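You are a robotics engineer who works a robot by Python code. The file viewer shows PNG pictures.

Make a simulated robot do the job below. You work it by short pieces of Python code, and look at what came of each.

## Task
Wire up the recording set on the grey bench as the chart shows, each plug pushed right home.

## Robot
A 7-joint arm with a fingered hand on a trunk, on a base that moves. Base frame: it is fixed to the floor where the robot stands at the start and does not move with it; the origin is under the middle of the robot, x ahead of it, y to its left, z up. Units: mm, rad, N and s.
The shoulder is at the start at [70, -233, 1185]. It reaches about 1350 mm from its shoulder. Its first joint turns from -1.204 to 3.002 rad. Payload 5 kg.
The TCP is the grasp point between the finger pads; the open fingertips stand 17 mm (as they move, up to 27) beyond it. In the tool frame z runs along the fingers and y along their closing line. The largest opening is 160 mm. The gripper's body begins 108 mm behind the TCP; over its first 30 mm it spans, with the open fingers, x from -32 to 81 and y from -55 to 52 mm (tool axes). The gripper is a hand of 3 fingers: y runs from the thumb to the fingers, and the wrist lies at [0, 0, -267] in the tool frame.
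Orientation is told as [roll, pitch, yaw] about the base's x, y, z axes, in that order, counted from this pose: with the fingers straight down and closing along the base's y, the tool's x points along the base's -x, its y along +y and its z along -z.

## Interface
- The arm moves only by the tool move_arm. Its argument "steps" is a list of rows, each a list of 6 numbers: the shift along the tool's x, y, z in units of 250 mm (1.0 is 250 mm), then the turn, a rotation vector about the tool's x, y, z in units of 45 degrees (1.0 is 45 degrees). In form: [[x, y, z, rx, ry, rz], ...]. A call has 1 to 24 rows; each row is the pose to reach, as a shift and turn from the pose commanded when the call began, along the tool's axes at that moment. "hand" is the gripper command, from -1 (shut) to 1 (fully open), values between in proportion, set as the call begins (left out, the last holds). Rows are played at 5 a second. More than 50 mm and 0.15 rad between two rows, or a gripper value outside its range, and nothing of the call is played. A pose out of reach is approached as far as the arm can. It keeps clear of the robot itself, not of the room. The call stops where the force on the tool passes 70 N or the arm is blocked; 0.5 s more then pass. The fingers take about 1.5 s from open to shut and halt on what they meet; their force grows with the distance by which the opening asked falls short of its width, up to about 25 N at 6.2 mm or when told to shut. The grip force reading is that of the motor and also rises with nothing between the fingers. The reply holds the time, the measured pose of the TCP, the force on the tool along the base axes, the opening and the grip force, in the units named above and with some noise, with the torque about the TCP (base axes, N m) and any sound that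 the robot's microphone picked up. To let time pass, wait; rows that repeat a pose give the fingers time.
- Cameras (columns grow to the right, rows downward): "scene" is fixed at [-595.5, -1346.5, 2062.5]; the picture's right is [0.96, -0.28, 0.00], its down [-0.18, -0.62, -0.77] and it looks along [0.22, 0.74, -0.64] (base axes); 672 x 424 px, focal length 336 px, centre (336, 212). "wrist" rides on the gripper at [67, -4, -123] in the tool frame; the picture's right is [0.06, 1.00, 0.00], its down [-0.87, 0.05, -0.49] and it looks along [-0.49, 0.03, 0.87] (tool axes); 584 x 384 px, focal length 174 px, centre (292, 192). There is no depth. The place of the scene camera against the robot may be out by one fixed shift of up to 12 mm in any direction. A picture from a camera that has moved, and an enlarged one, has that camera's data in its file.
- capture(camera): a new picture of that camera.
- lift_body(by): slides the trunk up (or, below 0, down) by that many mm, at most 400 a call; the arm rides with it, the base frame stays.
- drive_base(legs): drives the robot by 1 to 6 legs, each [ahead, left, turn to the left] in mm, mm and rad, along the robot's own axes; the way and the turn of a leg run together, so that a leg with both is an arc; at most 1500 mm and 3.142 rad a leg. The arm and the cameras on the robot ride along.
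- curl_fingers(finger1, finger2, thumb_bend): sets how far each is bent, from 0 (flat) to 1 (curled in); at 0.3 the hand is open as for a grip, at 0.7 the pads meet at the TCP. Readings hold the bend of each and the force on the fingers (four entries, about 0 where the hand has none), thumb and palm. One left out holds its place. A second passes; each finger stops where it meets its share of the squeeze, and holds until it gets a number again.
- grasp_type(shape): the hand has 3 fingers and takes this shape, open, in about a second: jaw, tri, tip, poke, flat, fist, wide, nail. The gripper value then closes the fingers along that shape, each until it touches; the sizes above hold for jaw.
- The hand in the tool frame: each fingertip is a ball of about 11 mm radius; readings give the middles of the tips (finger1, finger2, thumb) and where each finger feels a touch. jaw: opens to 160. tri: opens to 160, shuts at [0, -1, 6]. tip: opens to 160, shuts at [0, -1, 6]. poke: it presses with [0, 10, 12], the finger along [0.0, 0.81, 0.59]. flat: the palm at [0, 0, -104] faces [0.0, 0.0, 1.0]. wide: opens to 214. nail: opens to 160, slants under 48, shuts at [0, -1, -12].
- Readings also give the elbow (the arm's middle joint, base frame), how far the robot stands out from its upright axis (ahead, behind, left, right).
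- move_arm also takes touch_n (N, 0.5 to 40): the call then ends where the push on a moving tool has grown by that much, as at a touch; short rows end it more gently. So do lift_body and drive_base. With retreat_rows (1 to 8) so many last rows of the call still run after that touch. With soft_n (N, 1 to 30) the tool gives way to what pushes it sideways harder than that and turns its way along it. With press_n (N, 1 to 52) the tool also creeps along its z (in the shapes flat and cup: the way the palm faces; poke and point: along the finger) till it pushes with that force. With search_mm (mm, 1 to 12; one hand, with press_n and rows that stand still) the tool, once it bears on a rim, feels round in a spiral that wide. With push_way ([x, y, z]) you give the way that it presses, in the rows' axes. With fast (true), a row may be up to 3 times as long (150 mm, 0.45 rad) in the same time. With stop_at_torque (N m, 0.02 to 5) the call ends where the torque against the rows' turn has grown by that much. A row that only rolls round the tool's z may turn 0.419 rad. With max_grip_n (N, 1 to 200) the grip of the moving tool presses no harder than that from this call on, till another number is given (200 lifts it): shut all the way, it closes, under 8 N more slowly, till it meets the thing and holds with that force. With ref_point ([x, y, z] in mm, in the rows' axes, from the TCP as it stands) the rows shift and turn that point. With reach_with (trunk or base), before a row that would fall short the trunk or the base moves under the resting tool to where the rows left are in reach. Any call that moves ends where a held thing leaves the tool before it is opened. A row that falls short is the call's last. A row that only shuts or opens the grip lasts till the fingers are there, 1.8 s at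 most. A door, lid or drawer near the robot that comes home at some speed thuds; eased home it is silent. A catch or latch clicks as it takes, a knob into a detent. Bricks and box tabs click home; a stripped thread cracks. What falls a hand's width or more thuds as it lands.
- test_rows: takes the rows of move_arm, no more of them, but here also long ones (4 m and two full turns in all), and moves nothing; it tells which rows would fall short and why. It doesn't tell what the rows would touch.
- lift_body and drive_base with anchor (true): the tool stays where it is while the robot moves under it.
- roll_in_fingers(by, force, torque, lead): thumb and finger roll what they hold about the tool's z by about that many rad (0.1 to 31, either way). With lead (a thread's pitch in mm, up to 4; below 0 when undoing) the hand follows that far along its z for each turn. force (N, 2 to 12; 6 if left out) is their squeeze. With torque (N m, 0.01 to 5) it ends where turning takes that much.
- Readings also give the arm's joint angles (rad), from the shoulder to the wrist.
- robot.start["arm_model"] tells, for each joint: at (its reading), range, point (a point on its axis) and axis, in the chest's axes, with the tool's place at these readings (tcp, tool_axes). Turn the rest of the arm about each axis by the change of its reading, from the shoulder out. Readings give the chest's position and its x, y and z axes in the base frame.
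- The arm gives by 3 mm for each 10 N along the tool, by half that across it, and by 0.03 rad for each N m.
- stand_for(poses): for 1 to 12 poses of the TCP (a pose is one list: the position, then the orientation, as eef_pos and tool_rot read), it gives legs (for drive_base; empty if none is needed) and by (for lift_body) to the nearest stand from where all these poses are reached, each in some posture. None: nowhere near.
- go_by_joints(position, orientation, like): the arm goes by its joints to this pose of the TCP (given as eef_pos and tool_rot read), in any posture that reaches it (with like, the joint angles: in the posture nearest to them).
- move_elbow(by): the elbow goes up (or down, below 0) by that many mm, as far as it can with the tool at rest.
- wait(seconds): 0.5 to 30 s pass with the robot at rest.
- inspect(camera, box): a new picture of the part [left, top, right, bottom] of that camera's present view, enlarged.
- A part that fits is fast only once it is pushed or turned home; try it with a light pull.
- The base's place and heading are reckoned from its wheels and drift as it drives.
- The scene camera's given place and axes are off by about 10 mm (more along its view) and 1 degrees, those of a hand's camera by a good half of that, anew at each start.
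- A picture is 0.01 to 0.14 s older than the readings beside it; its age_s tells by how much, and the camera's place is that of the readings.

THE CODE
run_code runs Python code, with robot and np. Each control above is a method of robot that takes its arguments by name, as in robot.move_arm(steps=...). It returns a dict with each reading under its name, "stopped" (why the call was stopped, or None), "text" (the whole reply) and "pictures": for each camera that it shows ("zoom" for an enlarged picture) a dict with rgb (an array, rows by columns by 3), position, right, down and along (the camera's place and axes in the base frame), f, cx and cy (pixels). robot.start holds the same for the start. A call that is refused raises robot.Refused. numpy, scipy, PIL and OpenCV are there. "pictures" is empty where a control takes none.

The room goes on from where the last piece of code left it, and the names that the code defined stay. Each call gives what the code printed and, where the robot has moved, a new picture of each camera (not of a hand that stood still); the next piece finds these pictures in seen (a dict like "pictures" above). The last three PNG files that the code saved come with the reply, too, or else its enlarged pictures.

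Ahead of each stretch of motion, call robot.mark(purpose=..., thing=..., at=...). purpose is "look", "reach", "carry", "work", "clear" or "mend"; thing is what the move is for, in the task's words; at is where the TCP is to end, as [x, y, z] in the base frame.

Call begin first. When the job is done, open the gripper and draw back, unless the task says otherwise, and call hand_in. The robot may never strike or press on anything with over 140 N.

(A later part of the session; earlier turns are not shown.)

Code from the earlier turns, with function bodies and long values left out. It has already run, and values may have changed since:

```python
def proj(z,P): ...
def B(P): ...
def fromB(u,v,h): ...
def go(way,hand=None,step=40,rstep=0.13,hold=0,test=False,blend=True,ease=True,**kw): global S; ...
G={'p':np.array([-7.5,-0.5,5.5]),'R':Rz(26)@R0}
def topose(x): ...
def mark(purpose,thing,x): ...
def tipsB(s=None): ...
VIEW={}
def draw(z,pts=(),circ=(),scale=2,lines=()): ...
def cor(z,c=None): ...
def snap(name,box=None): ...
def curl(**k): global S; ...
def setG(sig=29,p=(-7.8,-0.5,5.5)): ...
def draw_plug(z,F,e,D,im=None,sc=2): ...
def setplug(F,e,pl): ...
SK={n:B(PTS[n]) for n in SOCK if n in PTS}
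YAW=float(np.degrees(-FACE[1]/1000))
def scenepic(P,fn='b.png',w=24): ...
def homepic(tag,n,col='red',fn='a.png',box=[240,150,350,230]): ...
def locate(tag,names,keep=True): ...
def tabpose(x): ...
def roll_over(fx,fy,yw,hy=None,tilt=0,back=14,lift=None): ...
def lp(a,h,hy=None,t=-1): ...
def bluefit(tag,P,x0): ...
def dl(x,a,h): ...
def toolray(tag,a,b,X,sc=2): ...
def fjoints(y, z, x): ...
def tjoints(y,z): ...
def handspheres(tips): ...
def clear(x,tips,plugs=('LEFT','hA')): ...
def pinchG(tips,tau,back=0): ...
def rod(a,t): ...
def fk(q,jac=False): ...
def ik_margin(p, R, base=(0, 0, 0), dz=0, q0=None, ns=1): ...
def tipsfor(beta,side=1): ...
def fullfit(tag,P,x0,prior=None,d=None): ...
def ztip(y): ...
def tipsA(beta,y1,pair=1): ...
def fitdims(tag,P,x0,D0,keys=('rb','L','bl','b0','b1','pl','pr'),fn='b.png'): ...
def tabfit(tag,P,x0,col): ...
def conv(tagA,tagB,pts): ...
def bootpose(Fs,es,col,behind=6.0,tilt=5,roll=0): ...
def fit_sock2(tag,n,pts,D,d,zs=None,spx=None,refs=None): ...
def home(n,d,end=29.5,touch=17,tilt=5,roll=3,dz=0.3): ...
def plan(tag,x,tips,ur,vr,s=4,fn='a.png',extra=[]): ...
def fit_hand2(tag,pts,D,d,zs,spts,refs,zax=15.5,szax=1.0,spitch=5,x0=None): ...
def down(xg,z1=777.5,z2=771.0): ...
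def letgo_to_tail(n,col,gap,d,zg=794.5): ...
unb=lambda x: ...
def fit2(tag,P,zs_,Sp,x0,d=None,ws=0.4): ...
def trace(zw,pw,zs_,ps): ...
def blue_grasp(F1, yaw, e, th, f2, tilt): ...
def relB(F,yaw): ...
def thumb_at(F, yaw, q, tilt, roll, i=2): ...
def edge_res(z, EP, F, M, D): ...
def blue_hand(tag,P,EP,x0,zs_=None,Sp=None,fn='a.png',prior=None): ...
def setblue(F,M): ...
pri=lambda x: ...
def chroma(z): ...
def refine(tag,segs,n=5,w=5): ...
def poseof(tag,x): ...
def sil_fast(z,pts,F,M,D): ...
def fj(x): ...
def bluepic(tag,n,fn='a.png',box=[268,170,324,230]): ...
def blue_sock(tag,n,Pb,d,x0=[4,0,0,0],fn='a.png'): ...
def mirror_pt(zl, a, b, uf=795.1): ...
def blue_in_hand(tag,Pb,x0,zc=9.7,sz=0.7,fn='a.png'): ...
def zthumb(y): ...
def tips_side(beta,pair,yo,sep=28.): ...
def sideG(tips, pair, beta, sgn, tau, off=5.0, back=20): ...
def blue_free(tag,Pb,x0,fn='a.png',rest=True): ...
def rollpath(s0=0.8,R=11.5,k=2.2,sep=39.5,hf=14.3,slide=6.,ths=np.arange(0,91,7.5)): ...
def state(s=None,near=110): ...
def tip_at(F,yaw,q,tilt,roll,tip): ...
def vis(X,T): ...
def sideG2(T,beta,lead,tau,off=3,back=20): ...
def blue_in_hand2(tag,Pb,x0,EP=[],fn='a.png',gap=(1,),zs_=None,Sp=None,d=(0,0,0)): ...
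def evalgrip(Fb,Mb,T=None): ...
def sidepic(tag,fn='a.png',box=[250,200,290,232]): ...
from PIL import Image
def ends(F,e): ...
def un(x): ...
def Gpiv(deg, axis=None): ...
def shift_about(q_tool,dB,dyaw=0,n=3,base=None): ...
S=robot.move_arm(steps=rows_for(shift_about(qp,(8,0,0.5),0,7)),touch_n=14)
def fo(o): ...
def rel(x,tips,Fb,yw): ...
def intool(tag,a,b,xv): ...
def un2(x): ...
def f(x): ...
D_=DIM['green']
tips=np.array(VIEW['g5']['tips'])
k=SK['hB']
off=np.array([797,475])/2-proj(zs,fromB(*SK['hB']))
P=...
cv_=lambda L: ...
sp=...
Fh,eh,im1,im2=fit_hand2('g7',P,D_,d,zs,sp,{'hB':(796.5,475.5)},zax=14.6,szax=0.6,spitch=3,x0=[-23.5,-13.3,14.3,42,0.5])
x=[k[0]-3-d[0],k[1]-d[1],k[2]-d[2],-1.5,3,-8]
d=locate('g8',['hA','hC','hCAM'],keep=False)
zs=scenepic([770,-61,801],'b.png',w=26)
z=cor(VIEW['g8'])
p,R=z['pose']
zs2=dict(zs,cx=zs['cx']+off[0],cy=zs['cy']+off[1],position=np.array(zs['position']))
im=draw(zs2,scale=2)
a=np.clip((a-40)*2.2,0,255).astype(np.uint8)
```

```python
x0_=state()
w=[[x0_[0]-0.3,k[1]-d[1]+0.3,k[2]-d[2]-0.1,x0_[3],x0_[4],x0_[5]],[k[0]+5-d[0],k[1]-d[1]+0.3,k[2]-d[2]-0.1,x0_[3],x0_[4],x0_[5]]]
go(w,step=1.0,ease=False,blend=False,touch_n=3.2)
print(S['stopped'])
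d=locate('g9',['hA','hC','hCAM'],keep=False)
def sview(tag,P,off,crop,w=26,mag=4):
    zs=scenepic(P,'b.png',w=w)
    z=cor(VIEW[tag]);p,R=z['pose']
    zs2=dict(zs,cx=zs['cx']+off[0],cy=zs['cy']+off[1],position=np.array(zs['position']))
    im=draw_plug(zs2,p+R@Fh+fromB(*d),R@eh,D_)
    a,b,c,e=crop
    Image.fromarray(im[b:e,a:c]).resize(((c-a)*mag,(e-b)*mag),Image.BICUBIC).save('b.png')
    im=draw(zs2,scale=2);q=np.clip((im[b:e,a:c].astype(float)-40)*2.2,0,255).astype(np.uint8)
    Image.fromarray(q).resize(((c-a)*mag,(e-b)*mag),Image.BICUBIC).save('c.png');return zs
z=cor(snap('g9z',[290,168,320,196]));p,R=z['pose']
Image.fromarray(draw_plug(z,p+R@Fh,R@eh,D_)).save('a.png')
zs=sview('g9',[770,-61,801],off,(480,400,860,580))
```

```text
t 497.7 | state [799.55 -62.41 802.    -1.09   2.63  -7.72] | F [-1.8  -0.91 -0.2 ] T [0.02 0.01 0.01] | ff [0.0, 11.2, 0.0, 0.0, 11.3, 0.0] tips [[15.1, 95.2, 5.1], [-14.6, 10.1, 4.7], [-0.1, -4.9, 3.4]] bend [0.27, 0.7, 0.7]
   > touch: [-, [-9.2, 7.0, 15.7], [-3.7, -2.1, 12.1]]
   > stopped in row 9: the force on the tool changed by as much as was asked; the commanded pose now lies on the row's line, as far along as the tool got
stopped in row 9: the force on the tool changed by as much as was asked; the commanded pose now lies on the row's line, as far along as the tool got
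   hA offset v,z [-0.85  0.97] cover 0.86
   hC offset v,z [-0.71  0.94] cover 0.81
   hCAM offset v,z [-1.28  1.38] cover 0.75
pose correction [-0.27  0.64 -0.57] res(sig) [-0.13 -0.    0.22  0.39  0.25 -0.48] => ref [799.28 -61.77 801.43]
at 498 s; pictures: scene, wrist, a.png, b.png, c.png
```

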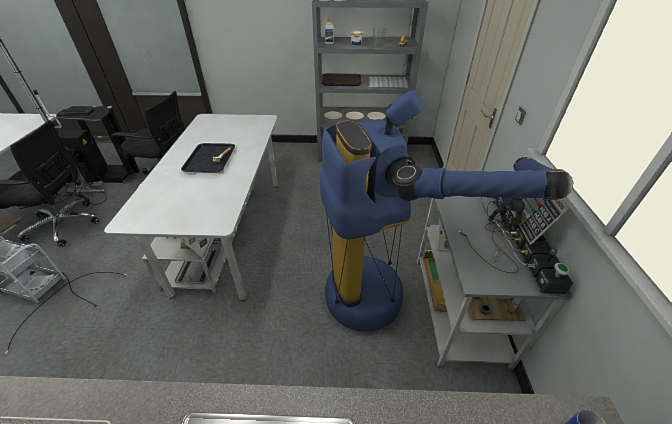

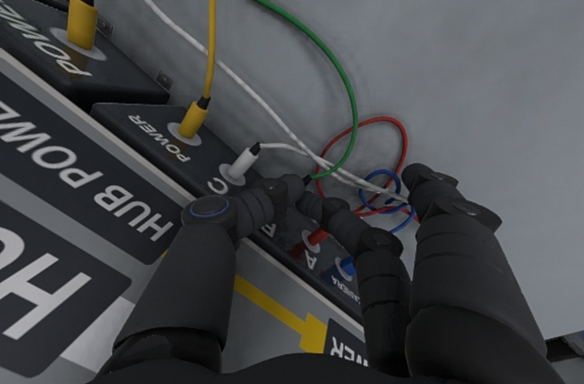

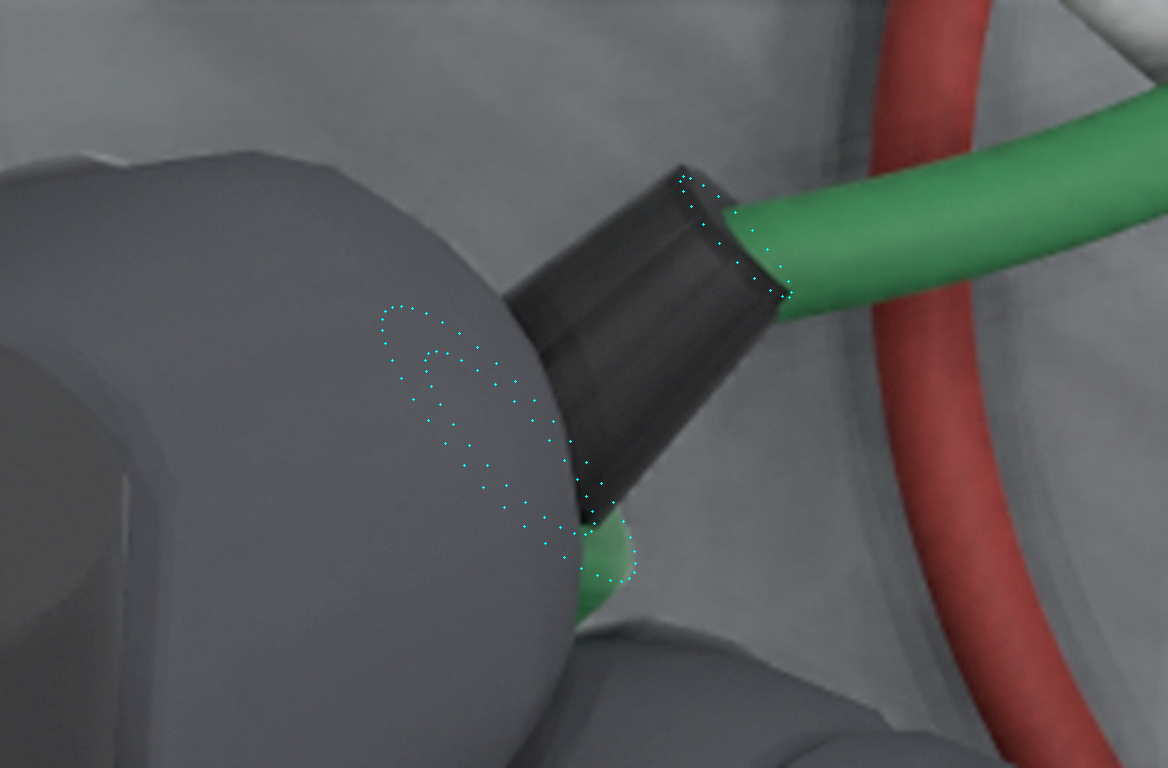

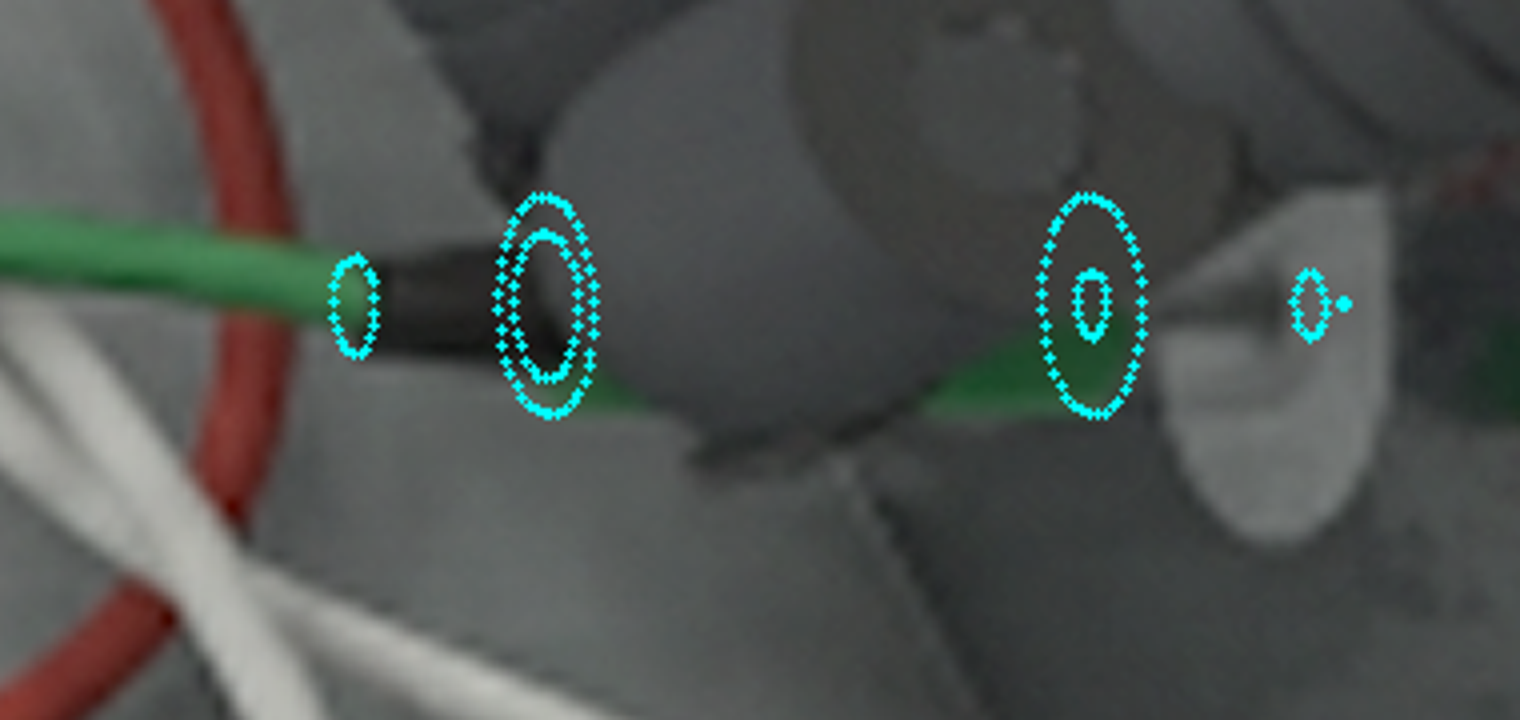

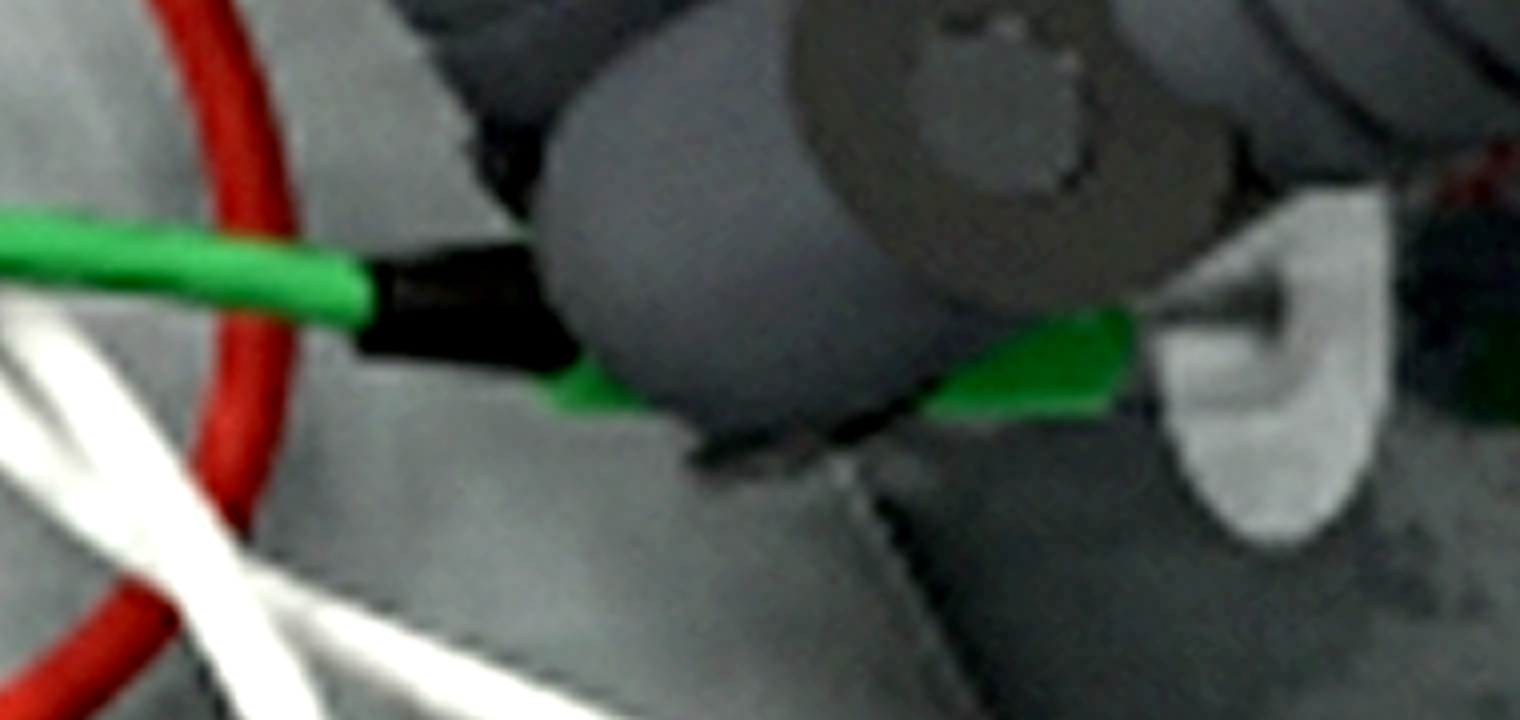

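```python
x0_=state()
go([[x0_[0]+3,x0_[1]+0.2,x0_[2]-0.1,x0_[3],x0_[4],x0_[5]]],step=1.0,ease=False,blend=False,touch_n=4.5)
d=locate('g10',['hA','hC','hCAM'],keep=False)
z=cor(snap('g10z',[290,168,320,196]));p,R=z['pose']
Image.fromarray(draw_plug(z,p+R@Fh,R@eh,D_)).save('a.png')
zs=sview('g10',[770,-61,801],off,(480,400,860,580))
```

```text
t 498.8 | state [800.7  -60.91 800.78  -0.97   2.5   -7.77] | F [-3.67 -0.05  1.  ] T [-0.    0.04  0.01] | ff [0.0, 10.9, 0.0, 0.0, 10.7, 0.1] tips [[15.1, 95.2, 5.1], [-14.6, 10.1, 4.7], [-0.1, -4.9, 3.4]] bend [0.27, 0.7, 0.7]
   > touch: [-, [-8.5, 6.8, 16.3], [-4.5, -1.7, 11.8]]
   hA offset v,z [ 1.72 -1.73] cover 0.69
   hC offset v,z [ 0.7 -1.5] cover 0.72
   hCAM offset v,z [ 2.07 -1.48] cover 0.67
pose correction [ 0.72 -0.79  0.22] res(sig) [-0.3   0.15 -0.22 -0.04 -0.13 -0.07] => ref [801.42 -61.7  801.  ]
at 499 s; pictures: scene, wrist, a.png, b.png, c.png
```

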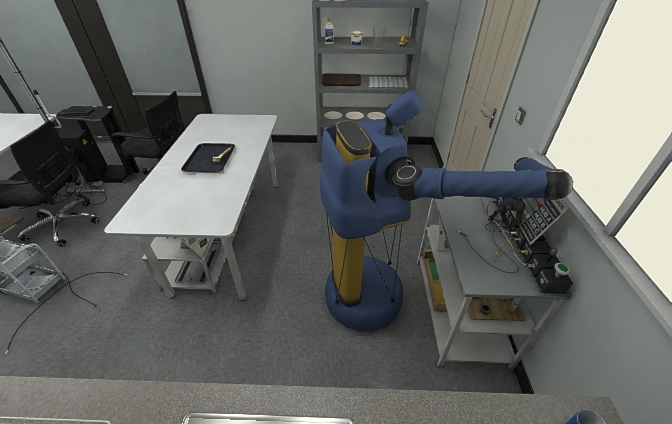

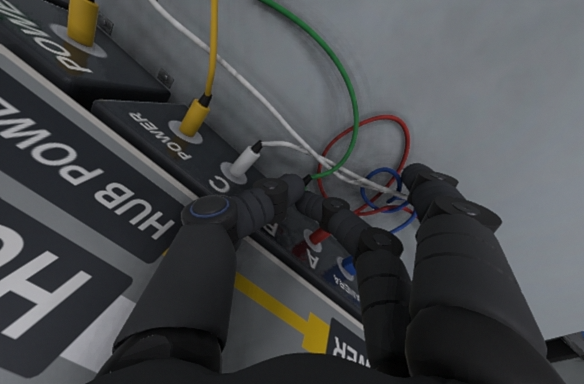

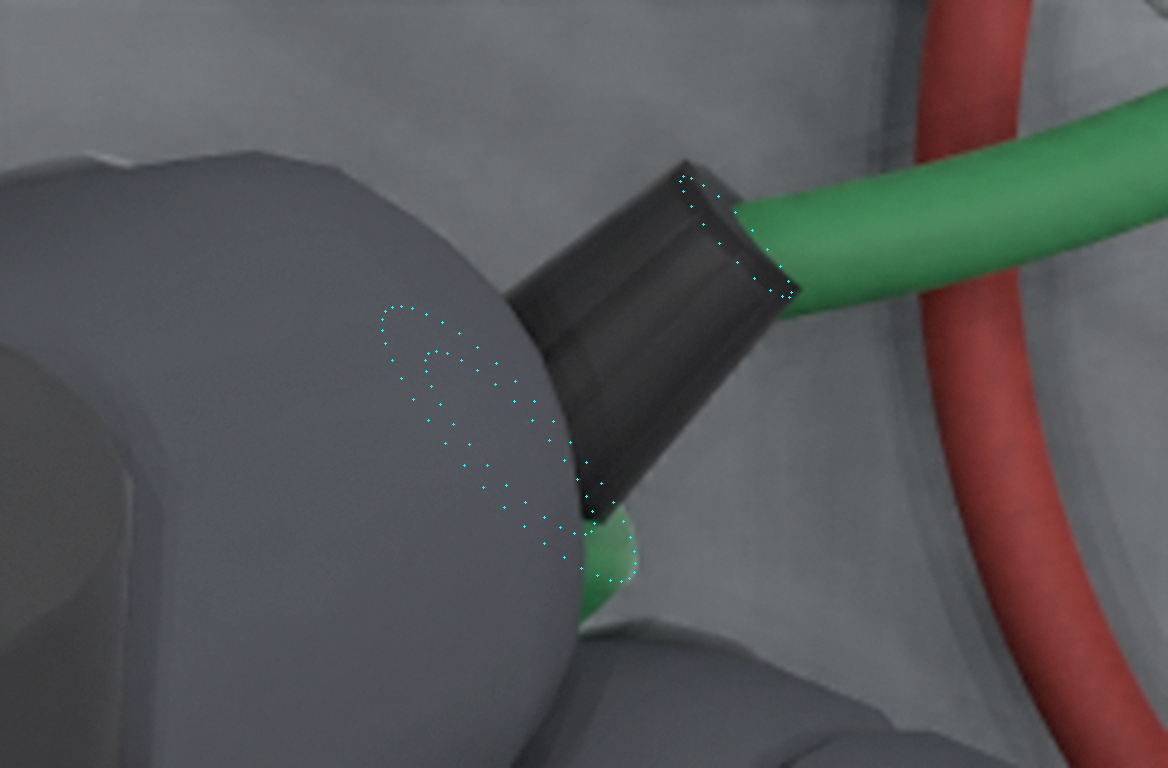

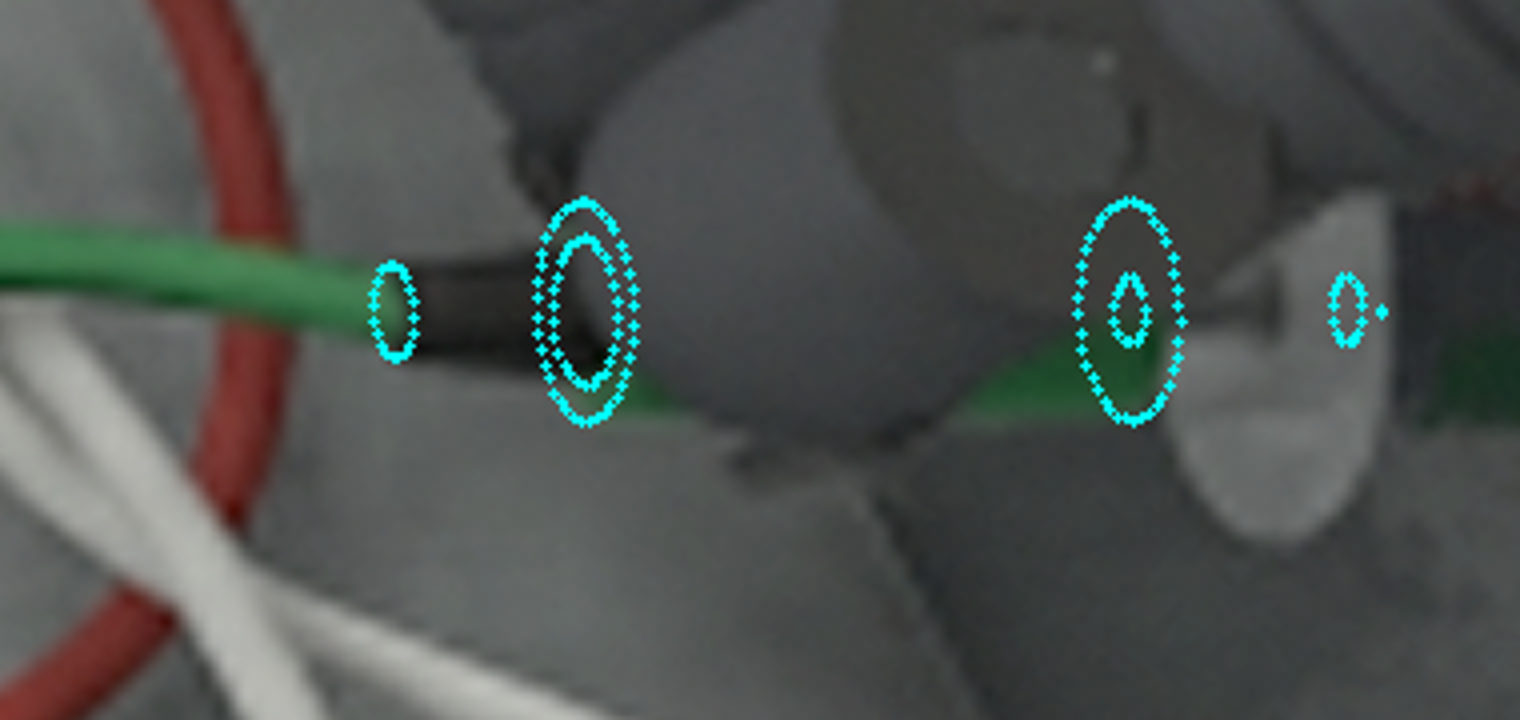

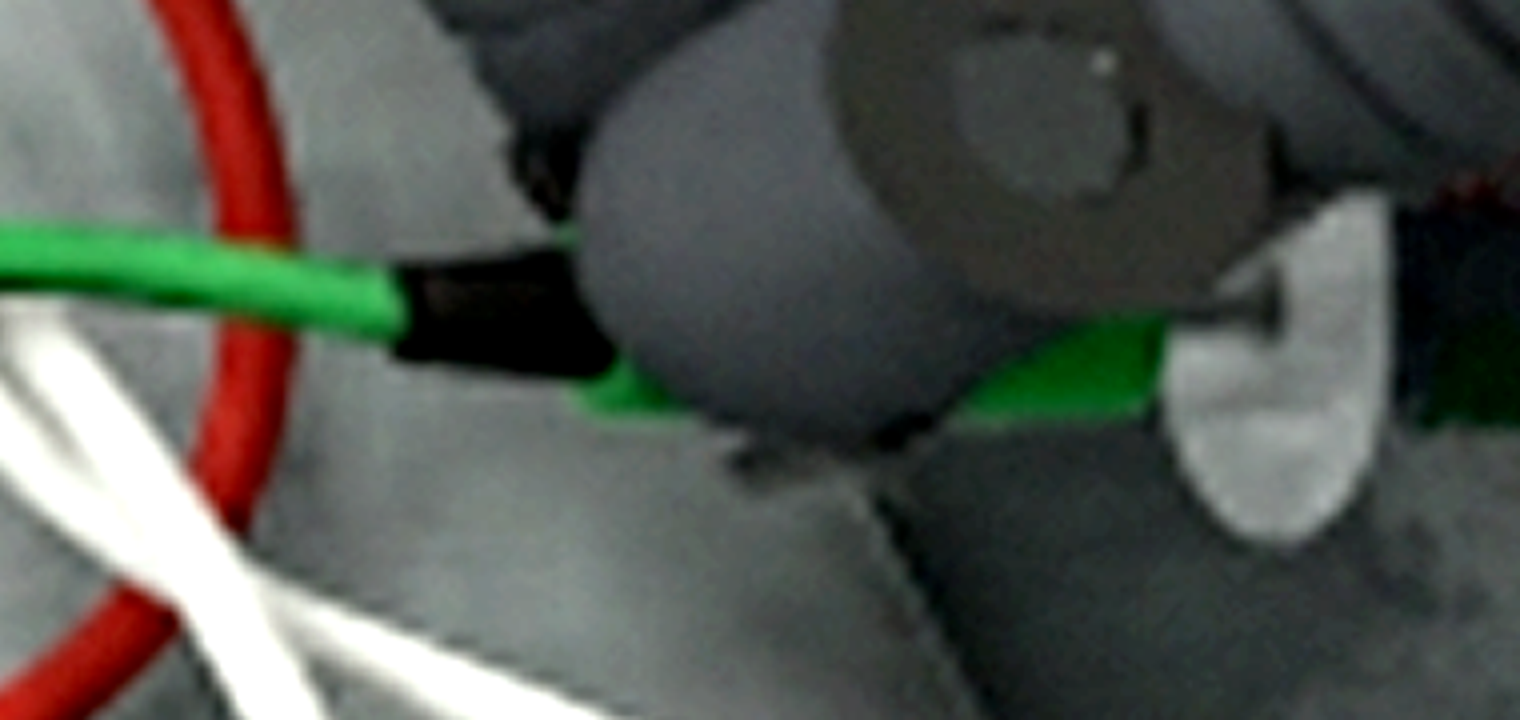

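```python
Fs=p+R@Fh+fromB(*d);es=R@eh
print(B(Fs))
g_old=dict(G)
setG(33,(-7.5,-1.0,5.0));print(state());xb=bootpose(Fs,es,'green',behind=6,tilt=6);print(xb)
pp,RR=topose(xb)
for t in ([15.1,95.2,5.1],[-14.6,20,7],[0,-18,6],[-14.6,9.5,5],[0,-8.5,4]):print(B(pp+RR@np.array(t)))
print(tipsB())
```

```text
[788.34 -61.55 800.44]
[767.36 -60.67 809.69   7.16   0.04  -7.85]
[np.float64(753.9706088817326), np.float64(-61.172242419322586), np.float64(798.9503741484496), 0.28738350529902296, 6, 0]
[682.68   6.84 791.39]
[748.62 -39.72 796.39]
[757.12 -79.5  798.27]
[754.14 -48.5  798.98]
[751.72 -71.56 799.71]
[[688.13  -2.38 800.2 ]
 [765.64 -47.69 808.18]
 [764.18 -68.14 812.27]]
at 499 s; pictures: none, as the robot has not moved
```

```python
mark('reach','green plug',xb)
curl(finger2=0.65)
x=state()
go([[x[0]-1.5,x[1]-1.0,x[2]+4,x[3]-1,x[4]+1,x[5]+1],[xb[0]-d[0],xb[1]-1-d[1],816,YAW,6,0]],step=5,ease=False,hold=1)
curl(thumb_bend=0.665)
d=locate('g11',['hA','hC','hCAM'],keep=False)
z=cor(snap('g11z',[255,160,335,220]));z['position']=z['position']+fromB(*d)
Image.fromarray(draw_plug(z,Fs,es,D_)).save('a.png')
zs=scenepic([770,-61,801],'b.png',w=26)
```

```text
t 500.1 | state [769.96 -62.01 810.21   7.03   0.3   -7.97] | F [ 1.36 -1.24  0.6 ] T [-0.03 -0.03 -0.03] | ff [0.0, 0.1, 0.1, 0.0, 2.3, 0.0] tips [[15.1, 95.2, 5.1], [-14.3, 20.8, 5.3], [-0.1, -2.8, 3.0]] bend [0.27, 0.65, 0.7]
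   > mean force: [-0.69, -0.36, 0.62]
   > touch: [-, -, [-5.8, -0.9, 13.9]]
t 501.3 | state [751.01 -59.66 815.48   0.12   5.94  -0.12] | F [0.32 0.32 0.2 ] T [ 0.01 -0.05 -0.02] | ff [0.0, 0.0, 0.0, 0.0, 0.0, 0.1] tips [[15.1, 95.2, 5.1], [-15.1, 21.5, 6.2], [-0.1, -5.6, 1.5]] bend [0.27, 0.65, 0.72]
t 502.2 | state [750.77 -60.61 815.69   0.07   5.87  -0.12] | F [-0.51  0.25 -1.6 ] T [-0.01 -0.03 -0.01] | ff [0.1, 0.1, 0.0, 0.0, 0.0, 0.1] tips [[15.1, 95.2, 5.1], [-15.1, 21.5, 6.2], [0.2, -20.4, 4.8]] bend [0.27, 0.65, 0.67]
   > mean force: [-0.02, -0.11, -0.03]
   hA offset v,z [-0.35 -0.67] cover 0.86
   hC offset v,z [-0.99 -0.59] cover 0.44
   hCAM offset v,z [-0.19 -0.41] cover 0.72
pose correction [0.4  0.71 0.06] res(sig) [-0.09  0.29  0.46  0.39 -0.09 -0.26] => ref [751.17 -59.9  815.75]
at 502 s; pictures: scene, wrist, a.png, b.png
```

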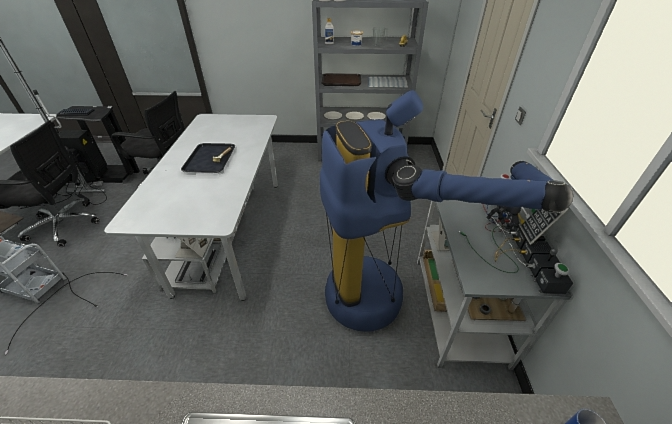

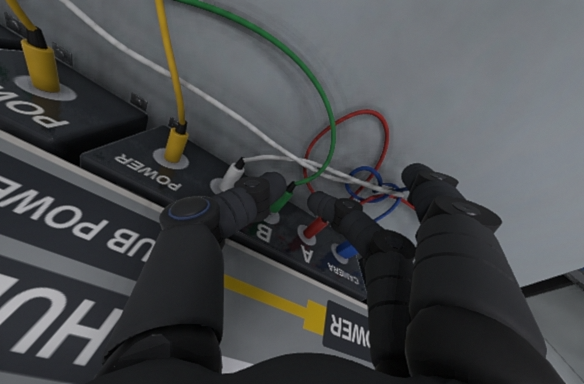

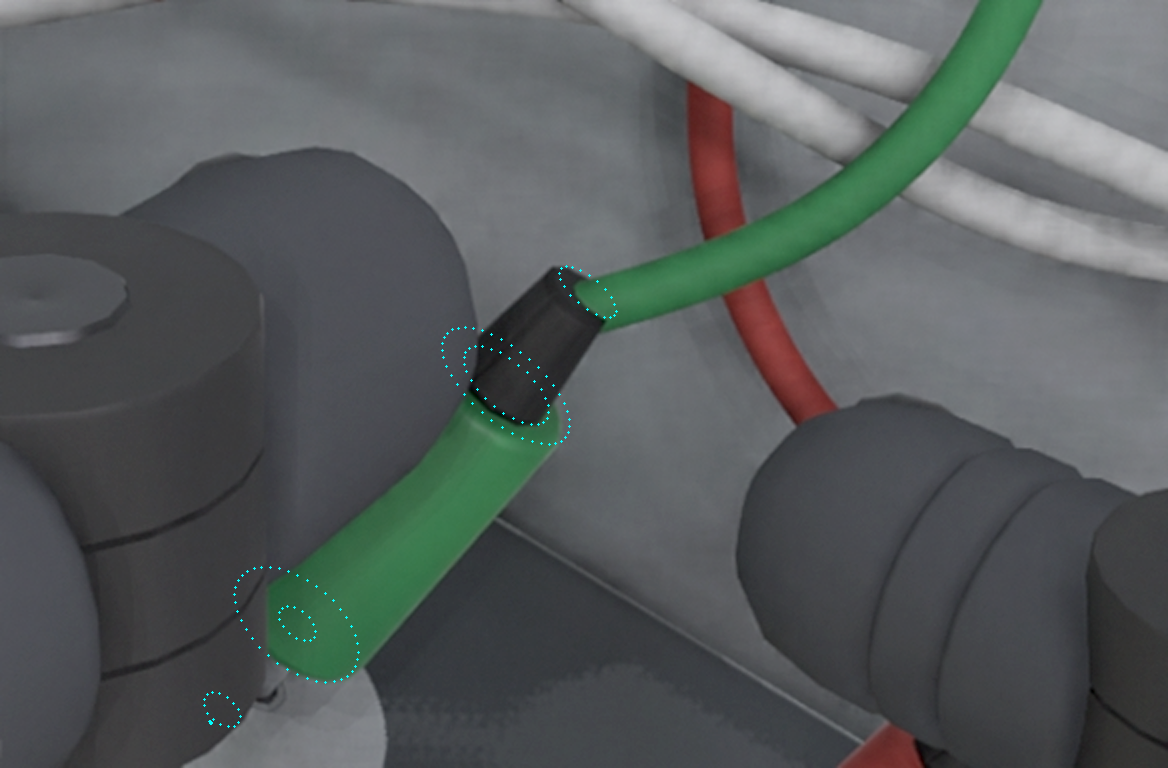

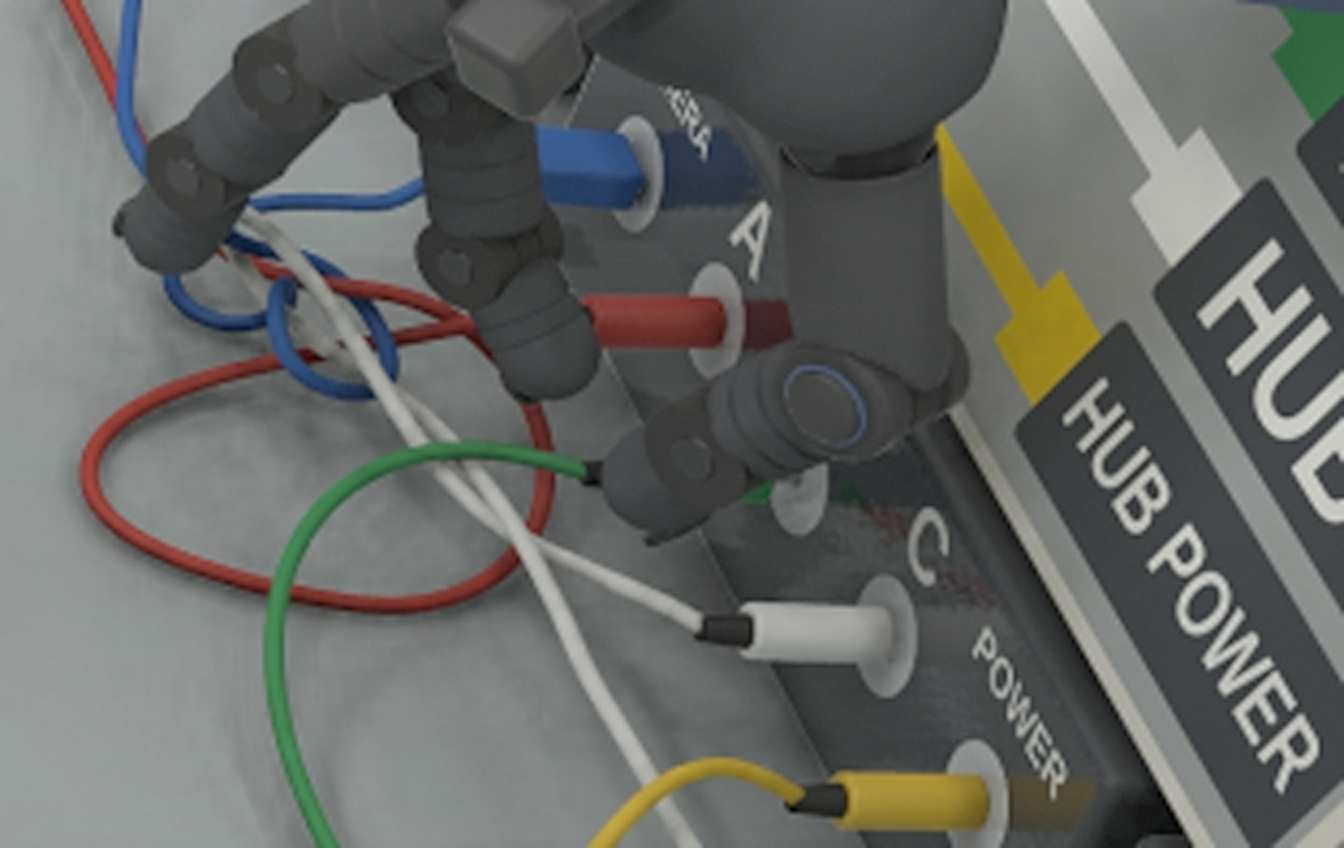

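```python
P={'boot':[(553,267),(520,299),(485,333),(607,322),(580,365),(555,400)],'body':[(560,440),(500,512),(420,605),(365,665),(330,682),(290,670)]}
Fs,es,im=fit_sock2('g11z','hB',P,D_,d,zs=zs,spx=(586,473),refs={'hB':(796.5,475.5)})
Image.fromarray(im).save('a.png')
xb=bootpose(Fs,es,'green',behind=6.0,tilt=6);print(xb, B(Fs))
```

```text
gap,yaw,pitch [ 7.67  0.54 -0.06] res [ 2.5  1.  -0.2  0.7  0.9 -0.3  0.9  0.8  1.9  1.3  0.5 -0.4 -0.  -3.7
 -0.3]
[np.float64(753.4444188926949), np.float64(-62.10411077296693), np.float64(801.3164440683164), 0.28738350529902296, 6, 0] [787.84 -61.61 801.28]
at 502 s; pictures: a.png
```

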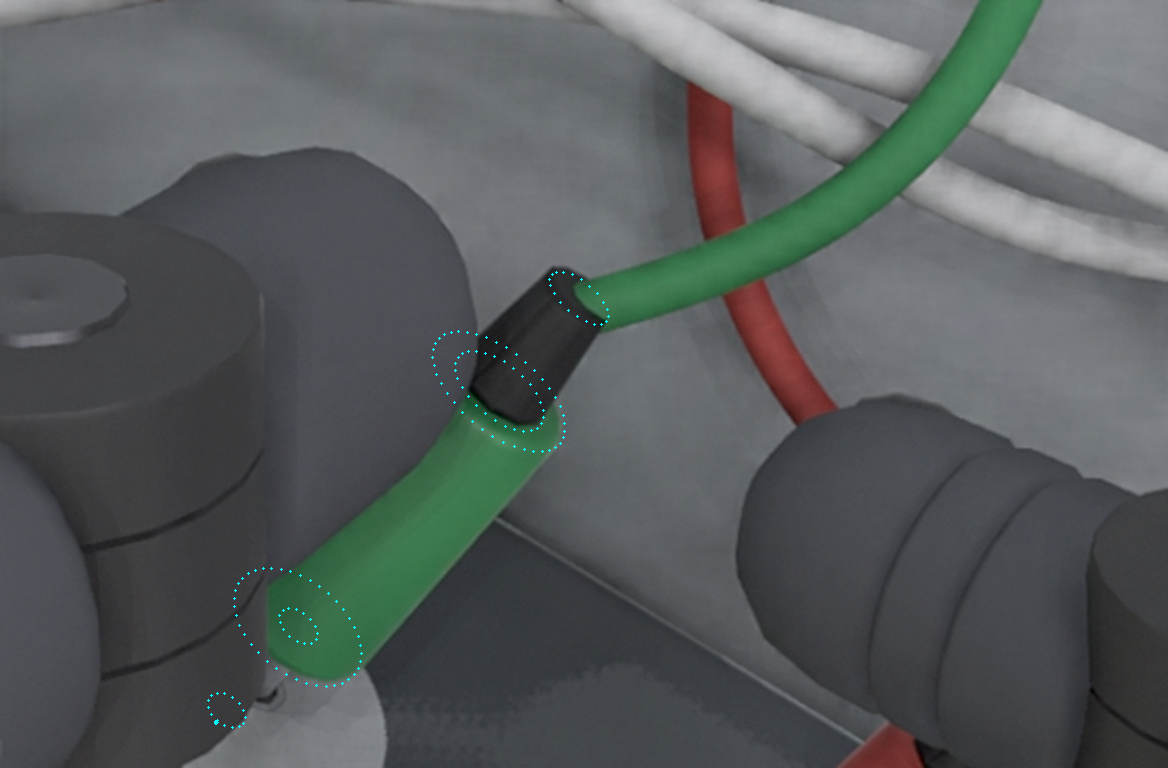

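```python
x=[xb[0]-d[0],xb[1]-1-d[1],800.2-d[2],YAW,6,0]
go([[x[0],x[1],811,YAW,6,0],x],step=4,ease=False,blend=False,hold=1,touch_n=3)
d=locate('g12',['hA','hC','hCAM'],keep=False)
z=cor(snap('g12z',[255,160,335,220]));z['position']=z['position']+fromB(*d)
Image.fromarray(draw_plug(z,Fs,es,D_)).save('a.png')
print(xb,tipsB()+d)
```

```text
t 503.6 | state [752.53 -64.46 799.93   0.06   5.89  -0.11] | F [ 0.32 -0.32  0.6 ] T [-0.02 -0.02  0.  ] | ff [0.1, 0.0, 0.1, 0.0, 0.1, 0.0] tips [[15.1, 95.2, 5.1], [-15.1, 21.5, 6.2], [0.2, -20.4, 4.8]] bend [0.27, 0.65, 0.67]
   hA offset v,z [ 0.7  -0.97] cover 0.72
   hC offset v,z [-0.3  -0.95] cover 0.33
   hCAM offset v,z [ 1.12 -0.7 ] cover 0.69
pose correction [0.78 0.09 0.01] res(sig) [-0.27  0.18  0.32  0.4  -0.29 -0.36] => ref [753.31 -64.37 799.95]
[np.float64(753.4444188926949), np.float64(-62.10411077296693), np.float64(801.3164440683164), 0.28738350529902296, 6, 0] [[682.28   3.91 792.4 ]
 [747.56 -41.37 798.11]
 [757.4  -84.83 800.61]]
at 504 s; pictures: scene, wrist, a.png
```

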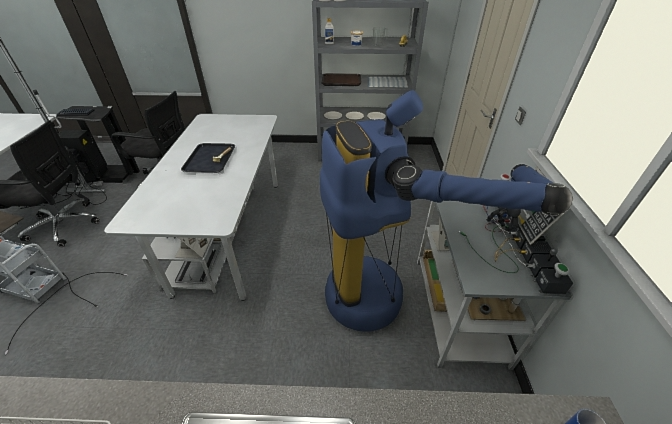

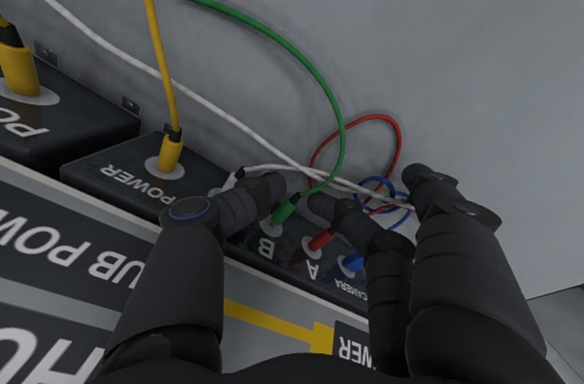

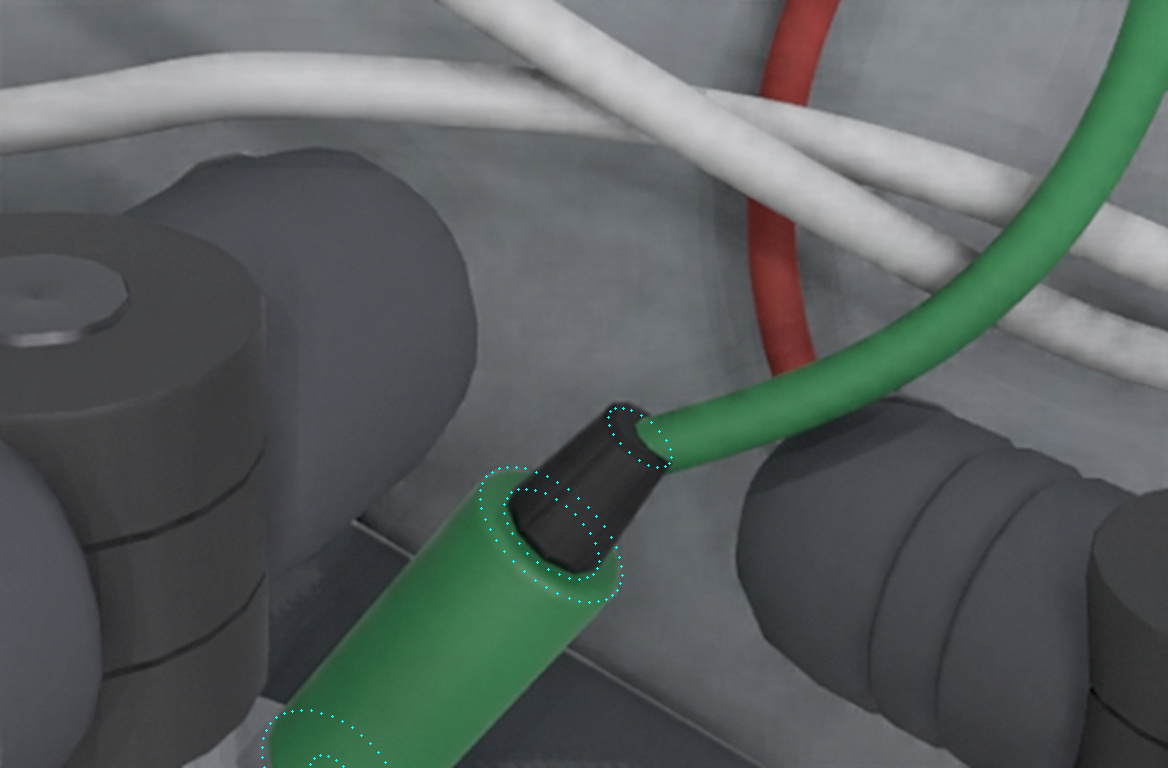

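```python
curl(finger2=0.725,thumb_bend=0.725)
z=cor(snap('g13z',[255,160,335,220]));z['position']=z['position']+fromB(*d)
Image.fromarray(draw_plug(z,Fs,es,D_)).save('a.png')
print(tipsB()+d)
```

```text
t 504.8 | state [752.53 -64.09 800.27   0.15   5.91  -0.09] | F [-0.35  1.04  0.2 ] T [0.05 0.01 0.1 ] | ff [0.0, 6.6, 0.1, 0.1, 5.3, 0.0] tips [[15.1, 95.2, 5.1], [-15.0, 9.9, 5.3], [0.4, -7.5, 2.1]] bend [0.27, 0.71, 0.72]
   > mean force: [0.25, -0.02, 0.23]
   > touch: [-, [-15.8, 1.9, 3.8], [-5.5, -2.0, 2.5]]
[[682.18   4.17 792.73]
 [753.67 -50.77 800.  ]
 [749.98 -73.76 802.87]]
at 505 s; pictures: scene, wrist, a.png
```

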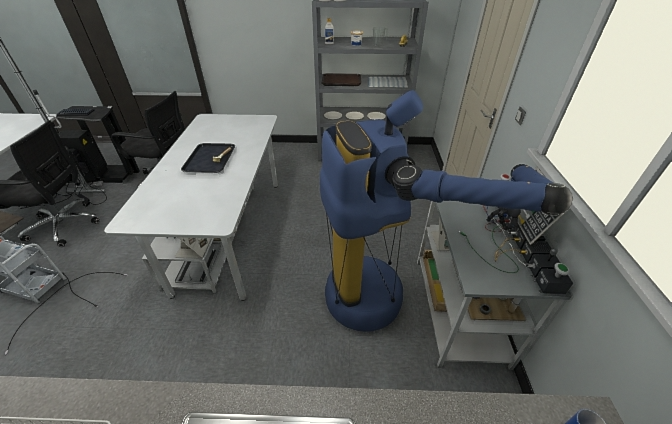

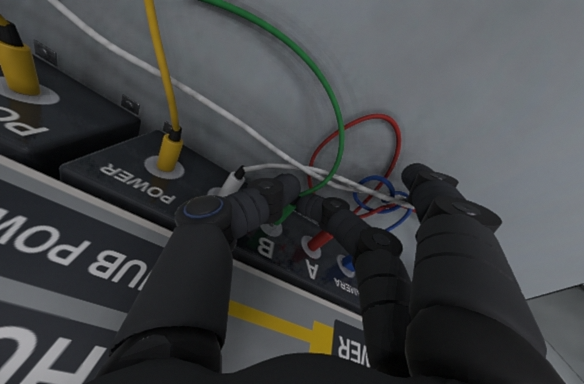

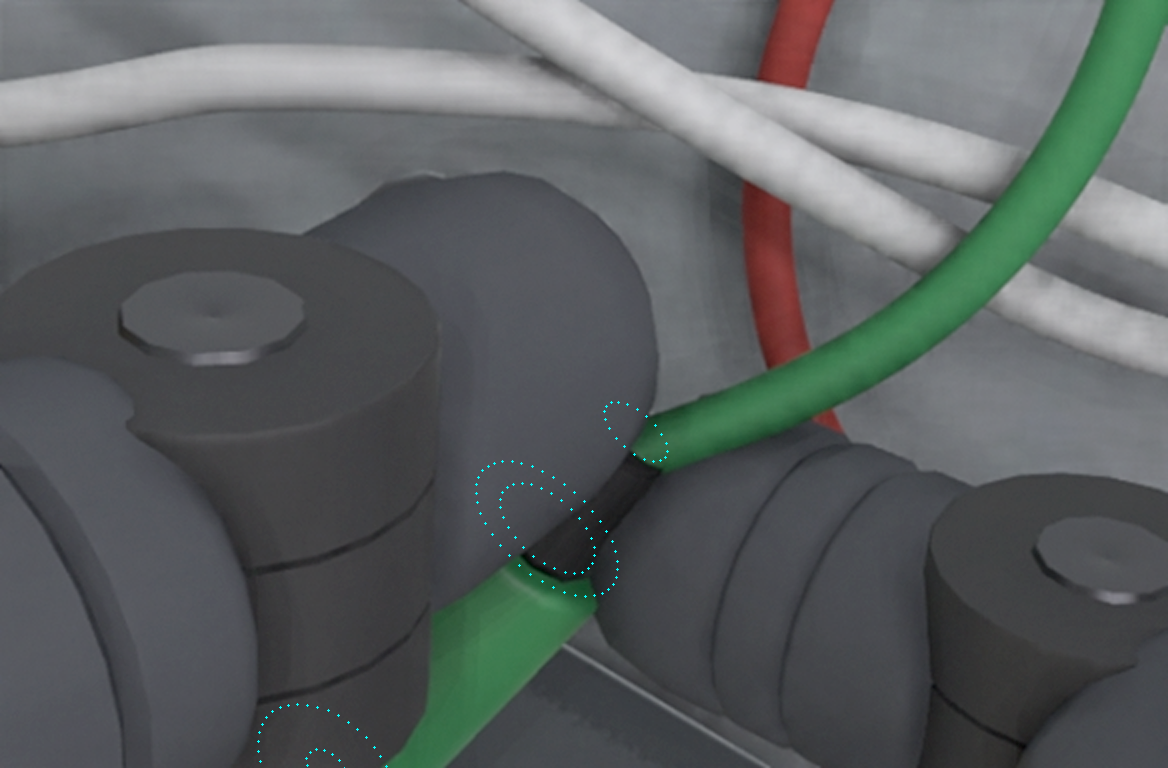

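```python
x=state()
xe=[x[0]+11.5,x[1]+0.9,x[2]+0.1,x[3],x[4],x[5]]
print(clear([xe[0]+d[0],xe[1],xe[2]]+list(xe[3:]),np.array(S['fingertips']),plugs=('hA','hC')))
mark('work','green plug',xe)
go([xe],step=2,ease=False,blend=False,touch_n=18)
print([l for l in S['text'].split('\n') if 'heard' in l])
d=locate('g14',['hA','hC','hCAM'],keep=False)
homepic('g14z','hB',col='green',box=[255,160,335,220])
zs=scenepic([770,-61,801],'b.png',w=26)
```

```text
{'table': (22.8, 'f10'), 'box': (3.3, 'th1'), 'hA': (4.2, 'f21'), 'hC': (13.5, 'th0'), 'chart': (5.0, 'th2')}
t 506.5 | state [762.37 -61.05 800.4    0.41   5.69  -0.21] | F [-11.67   1.51  -0.7 ] T [-0.02  0.02  0.11] | ff [0.0, 7.6, 0.0, 0.1, 2.9, 0.0] tips [[15.1, 95.2, 5.1], [-15.0, 9.5, 5.1], [0.6, -10.0, 3.1]] bend [0.27, 0.71, 0.69]
   > touch: [-, [-15.8, 1.4, 3.7], [-7.3, -5.0, 3.1]]
   > heard: snap
['heard: snap']
   hA offset v,z [1.68 0.02] cover 0.86
   hC offset v,z [1.46 0.26] cover 0.42
   hCAM offset v,z [1.5  0.16] cover 0.53
pose correction [ 0.19 -1.31 -0.33] res(sig) [-0.46 -0.04 -0.2  -0.4   0.1  -0.01] => ref [762.56 -62.37 800.06]
at 507 s; pictures: scene, wrist, a.png, b.png
```

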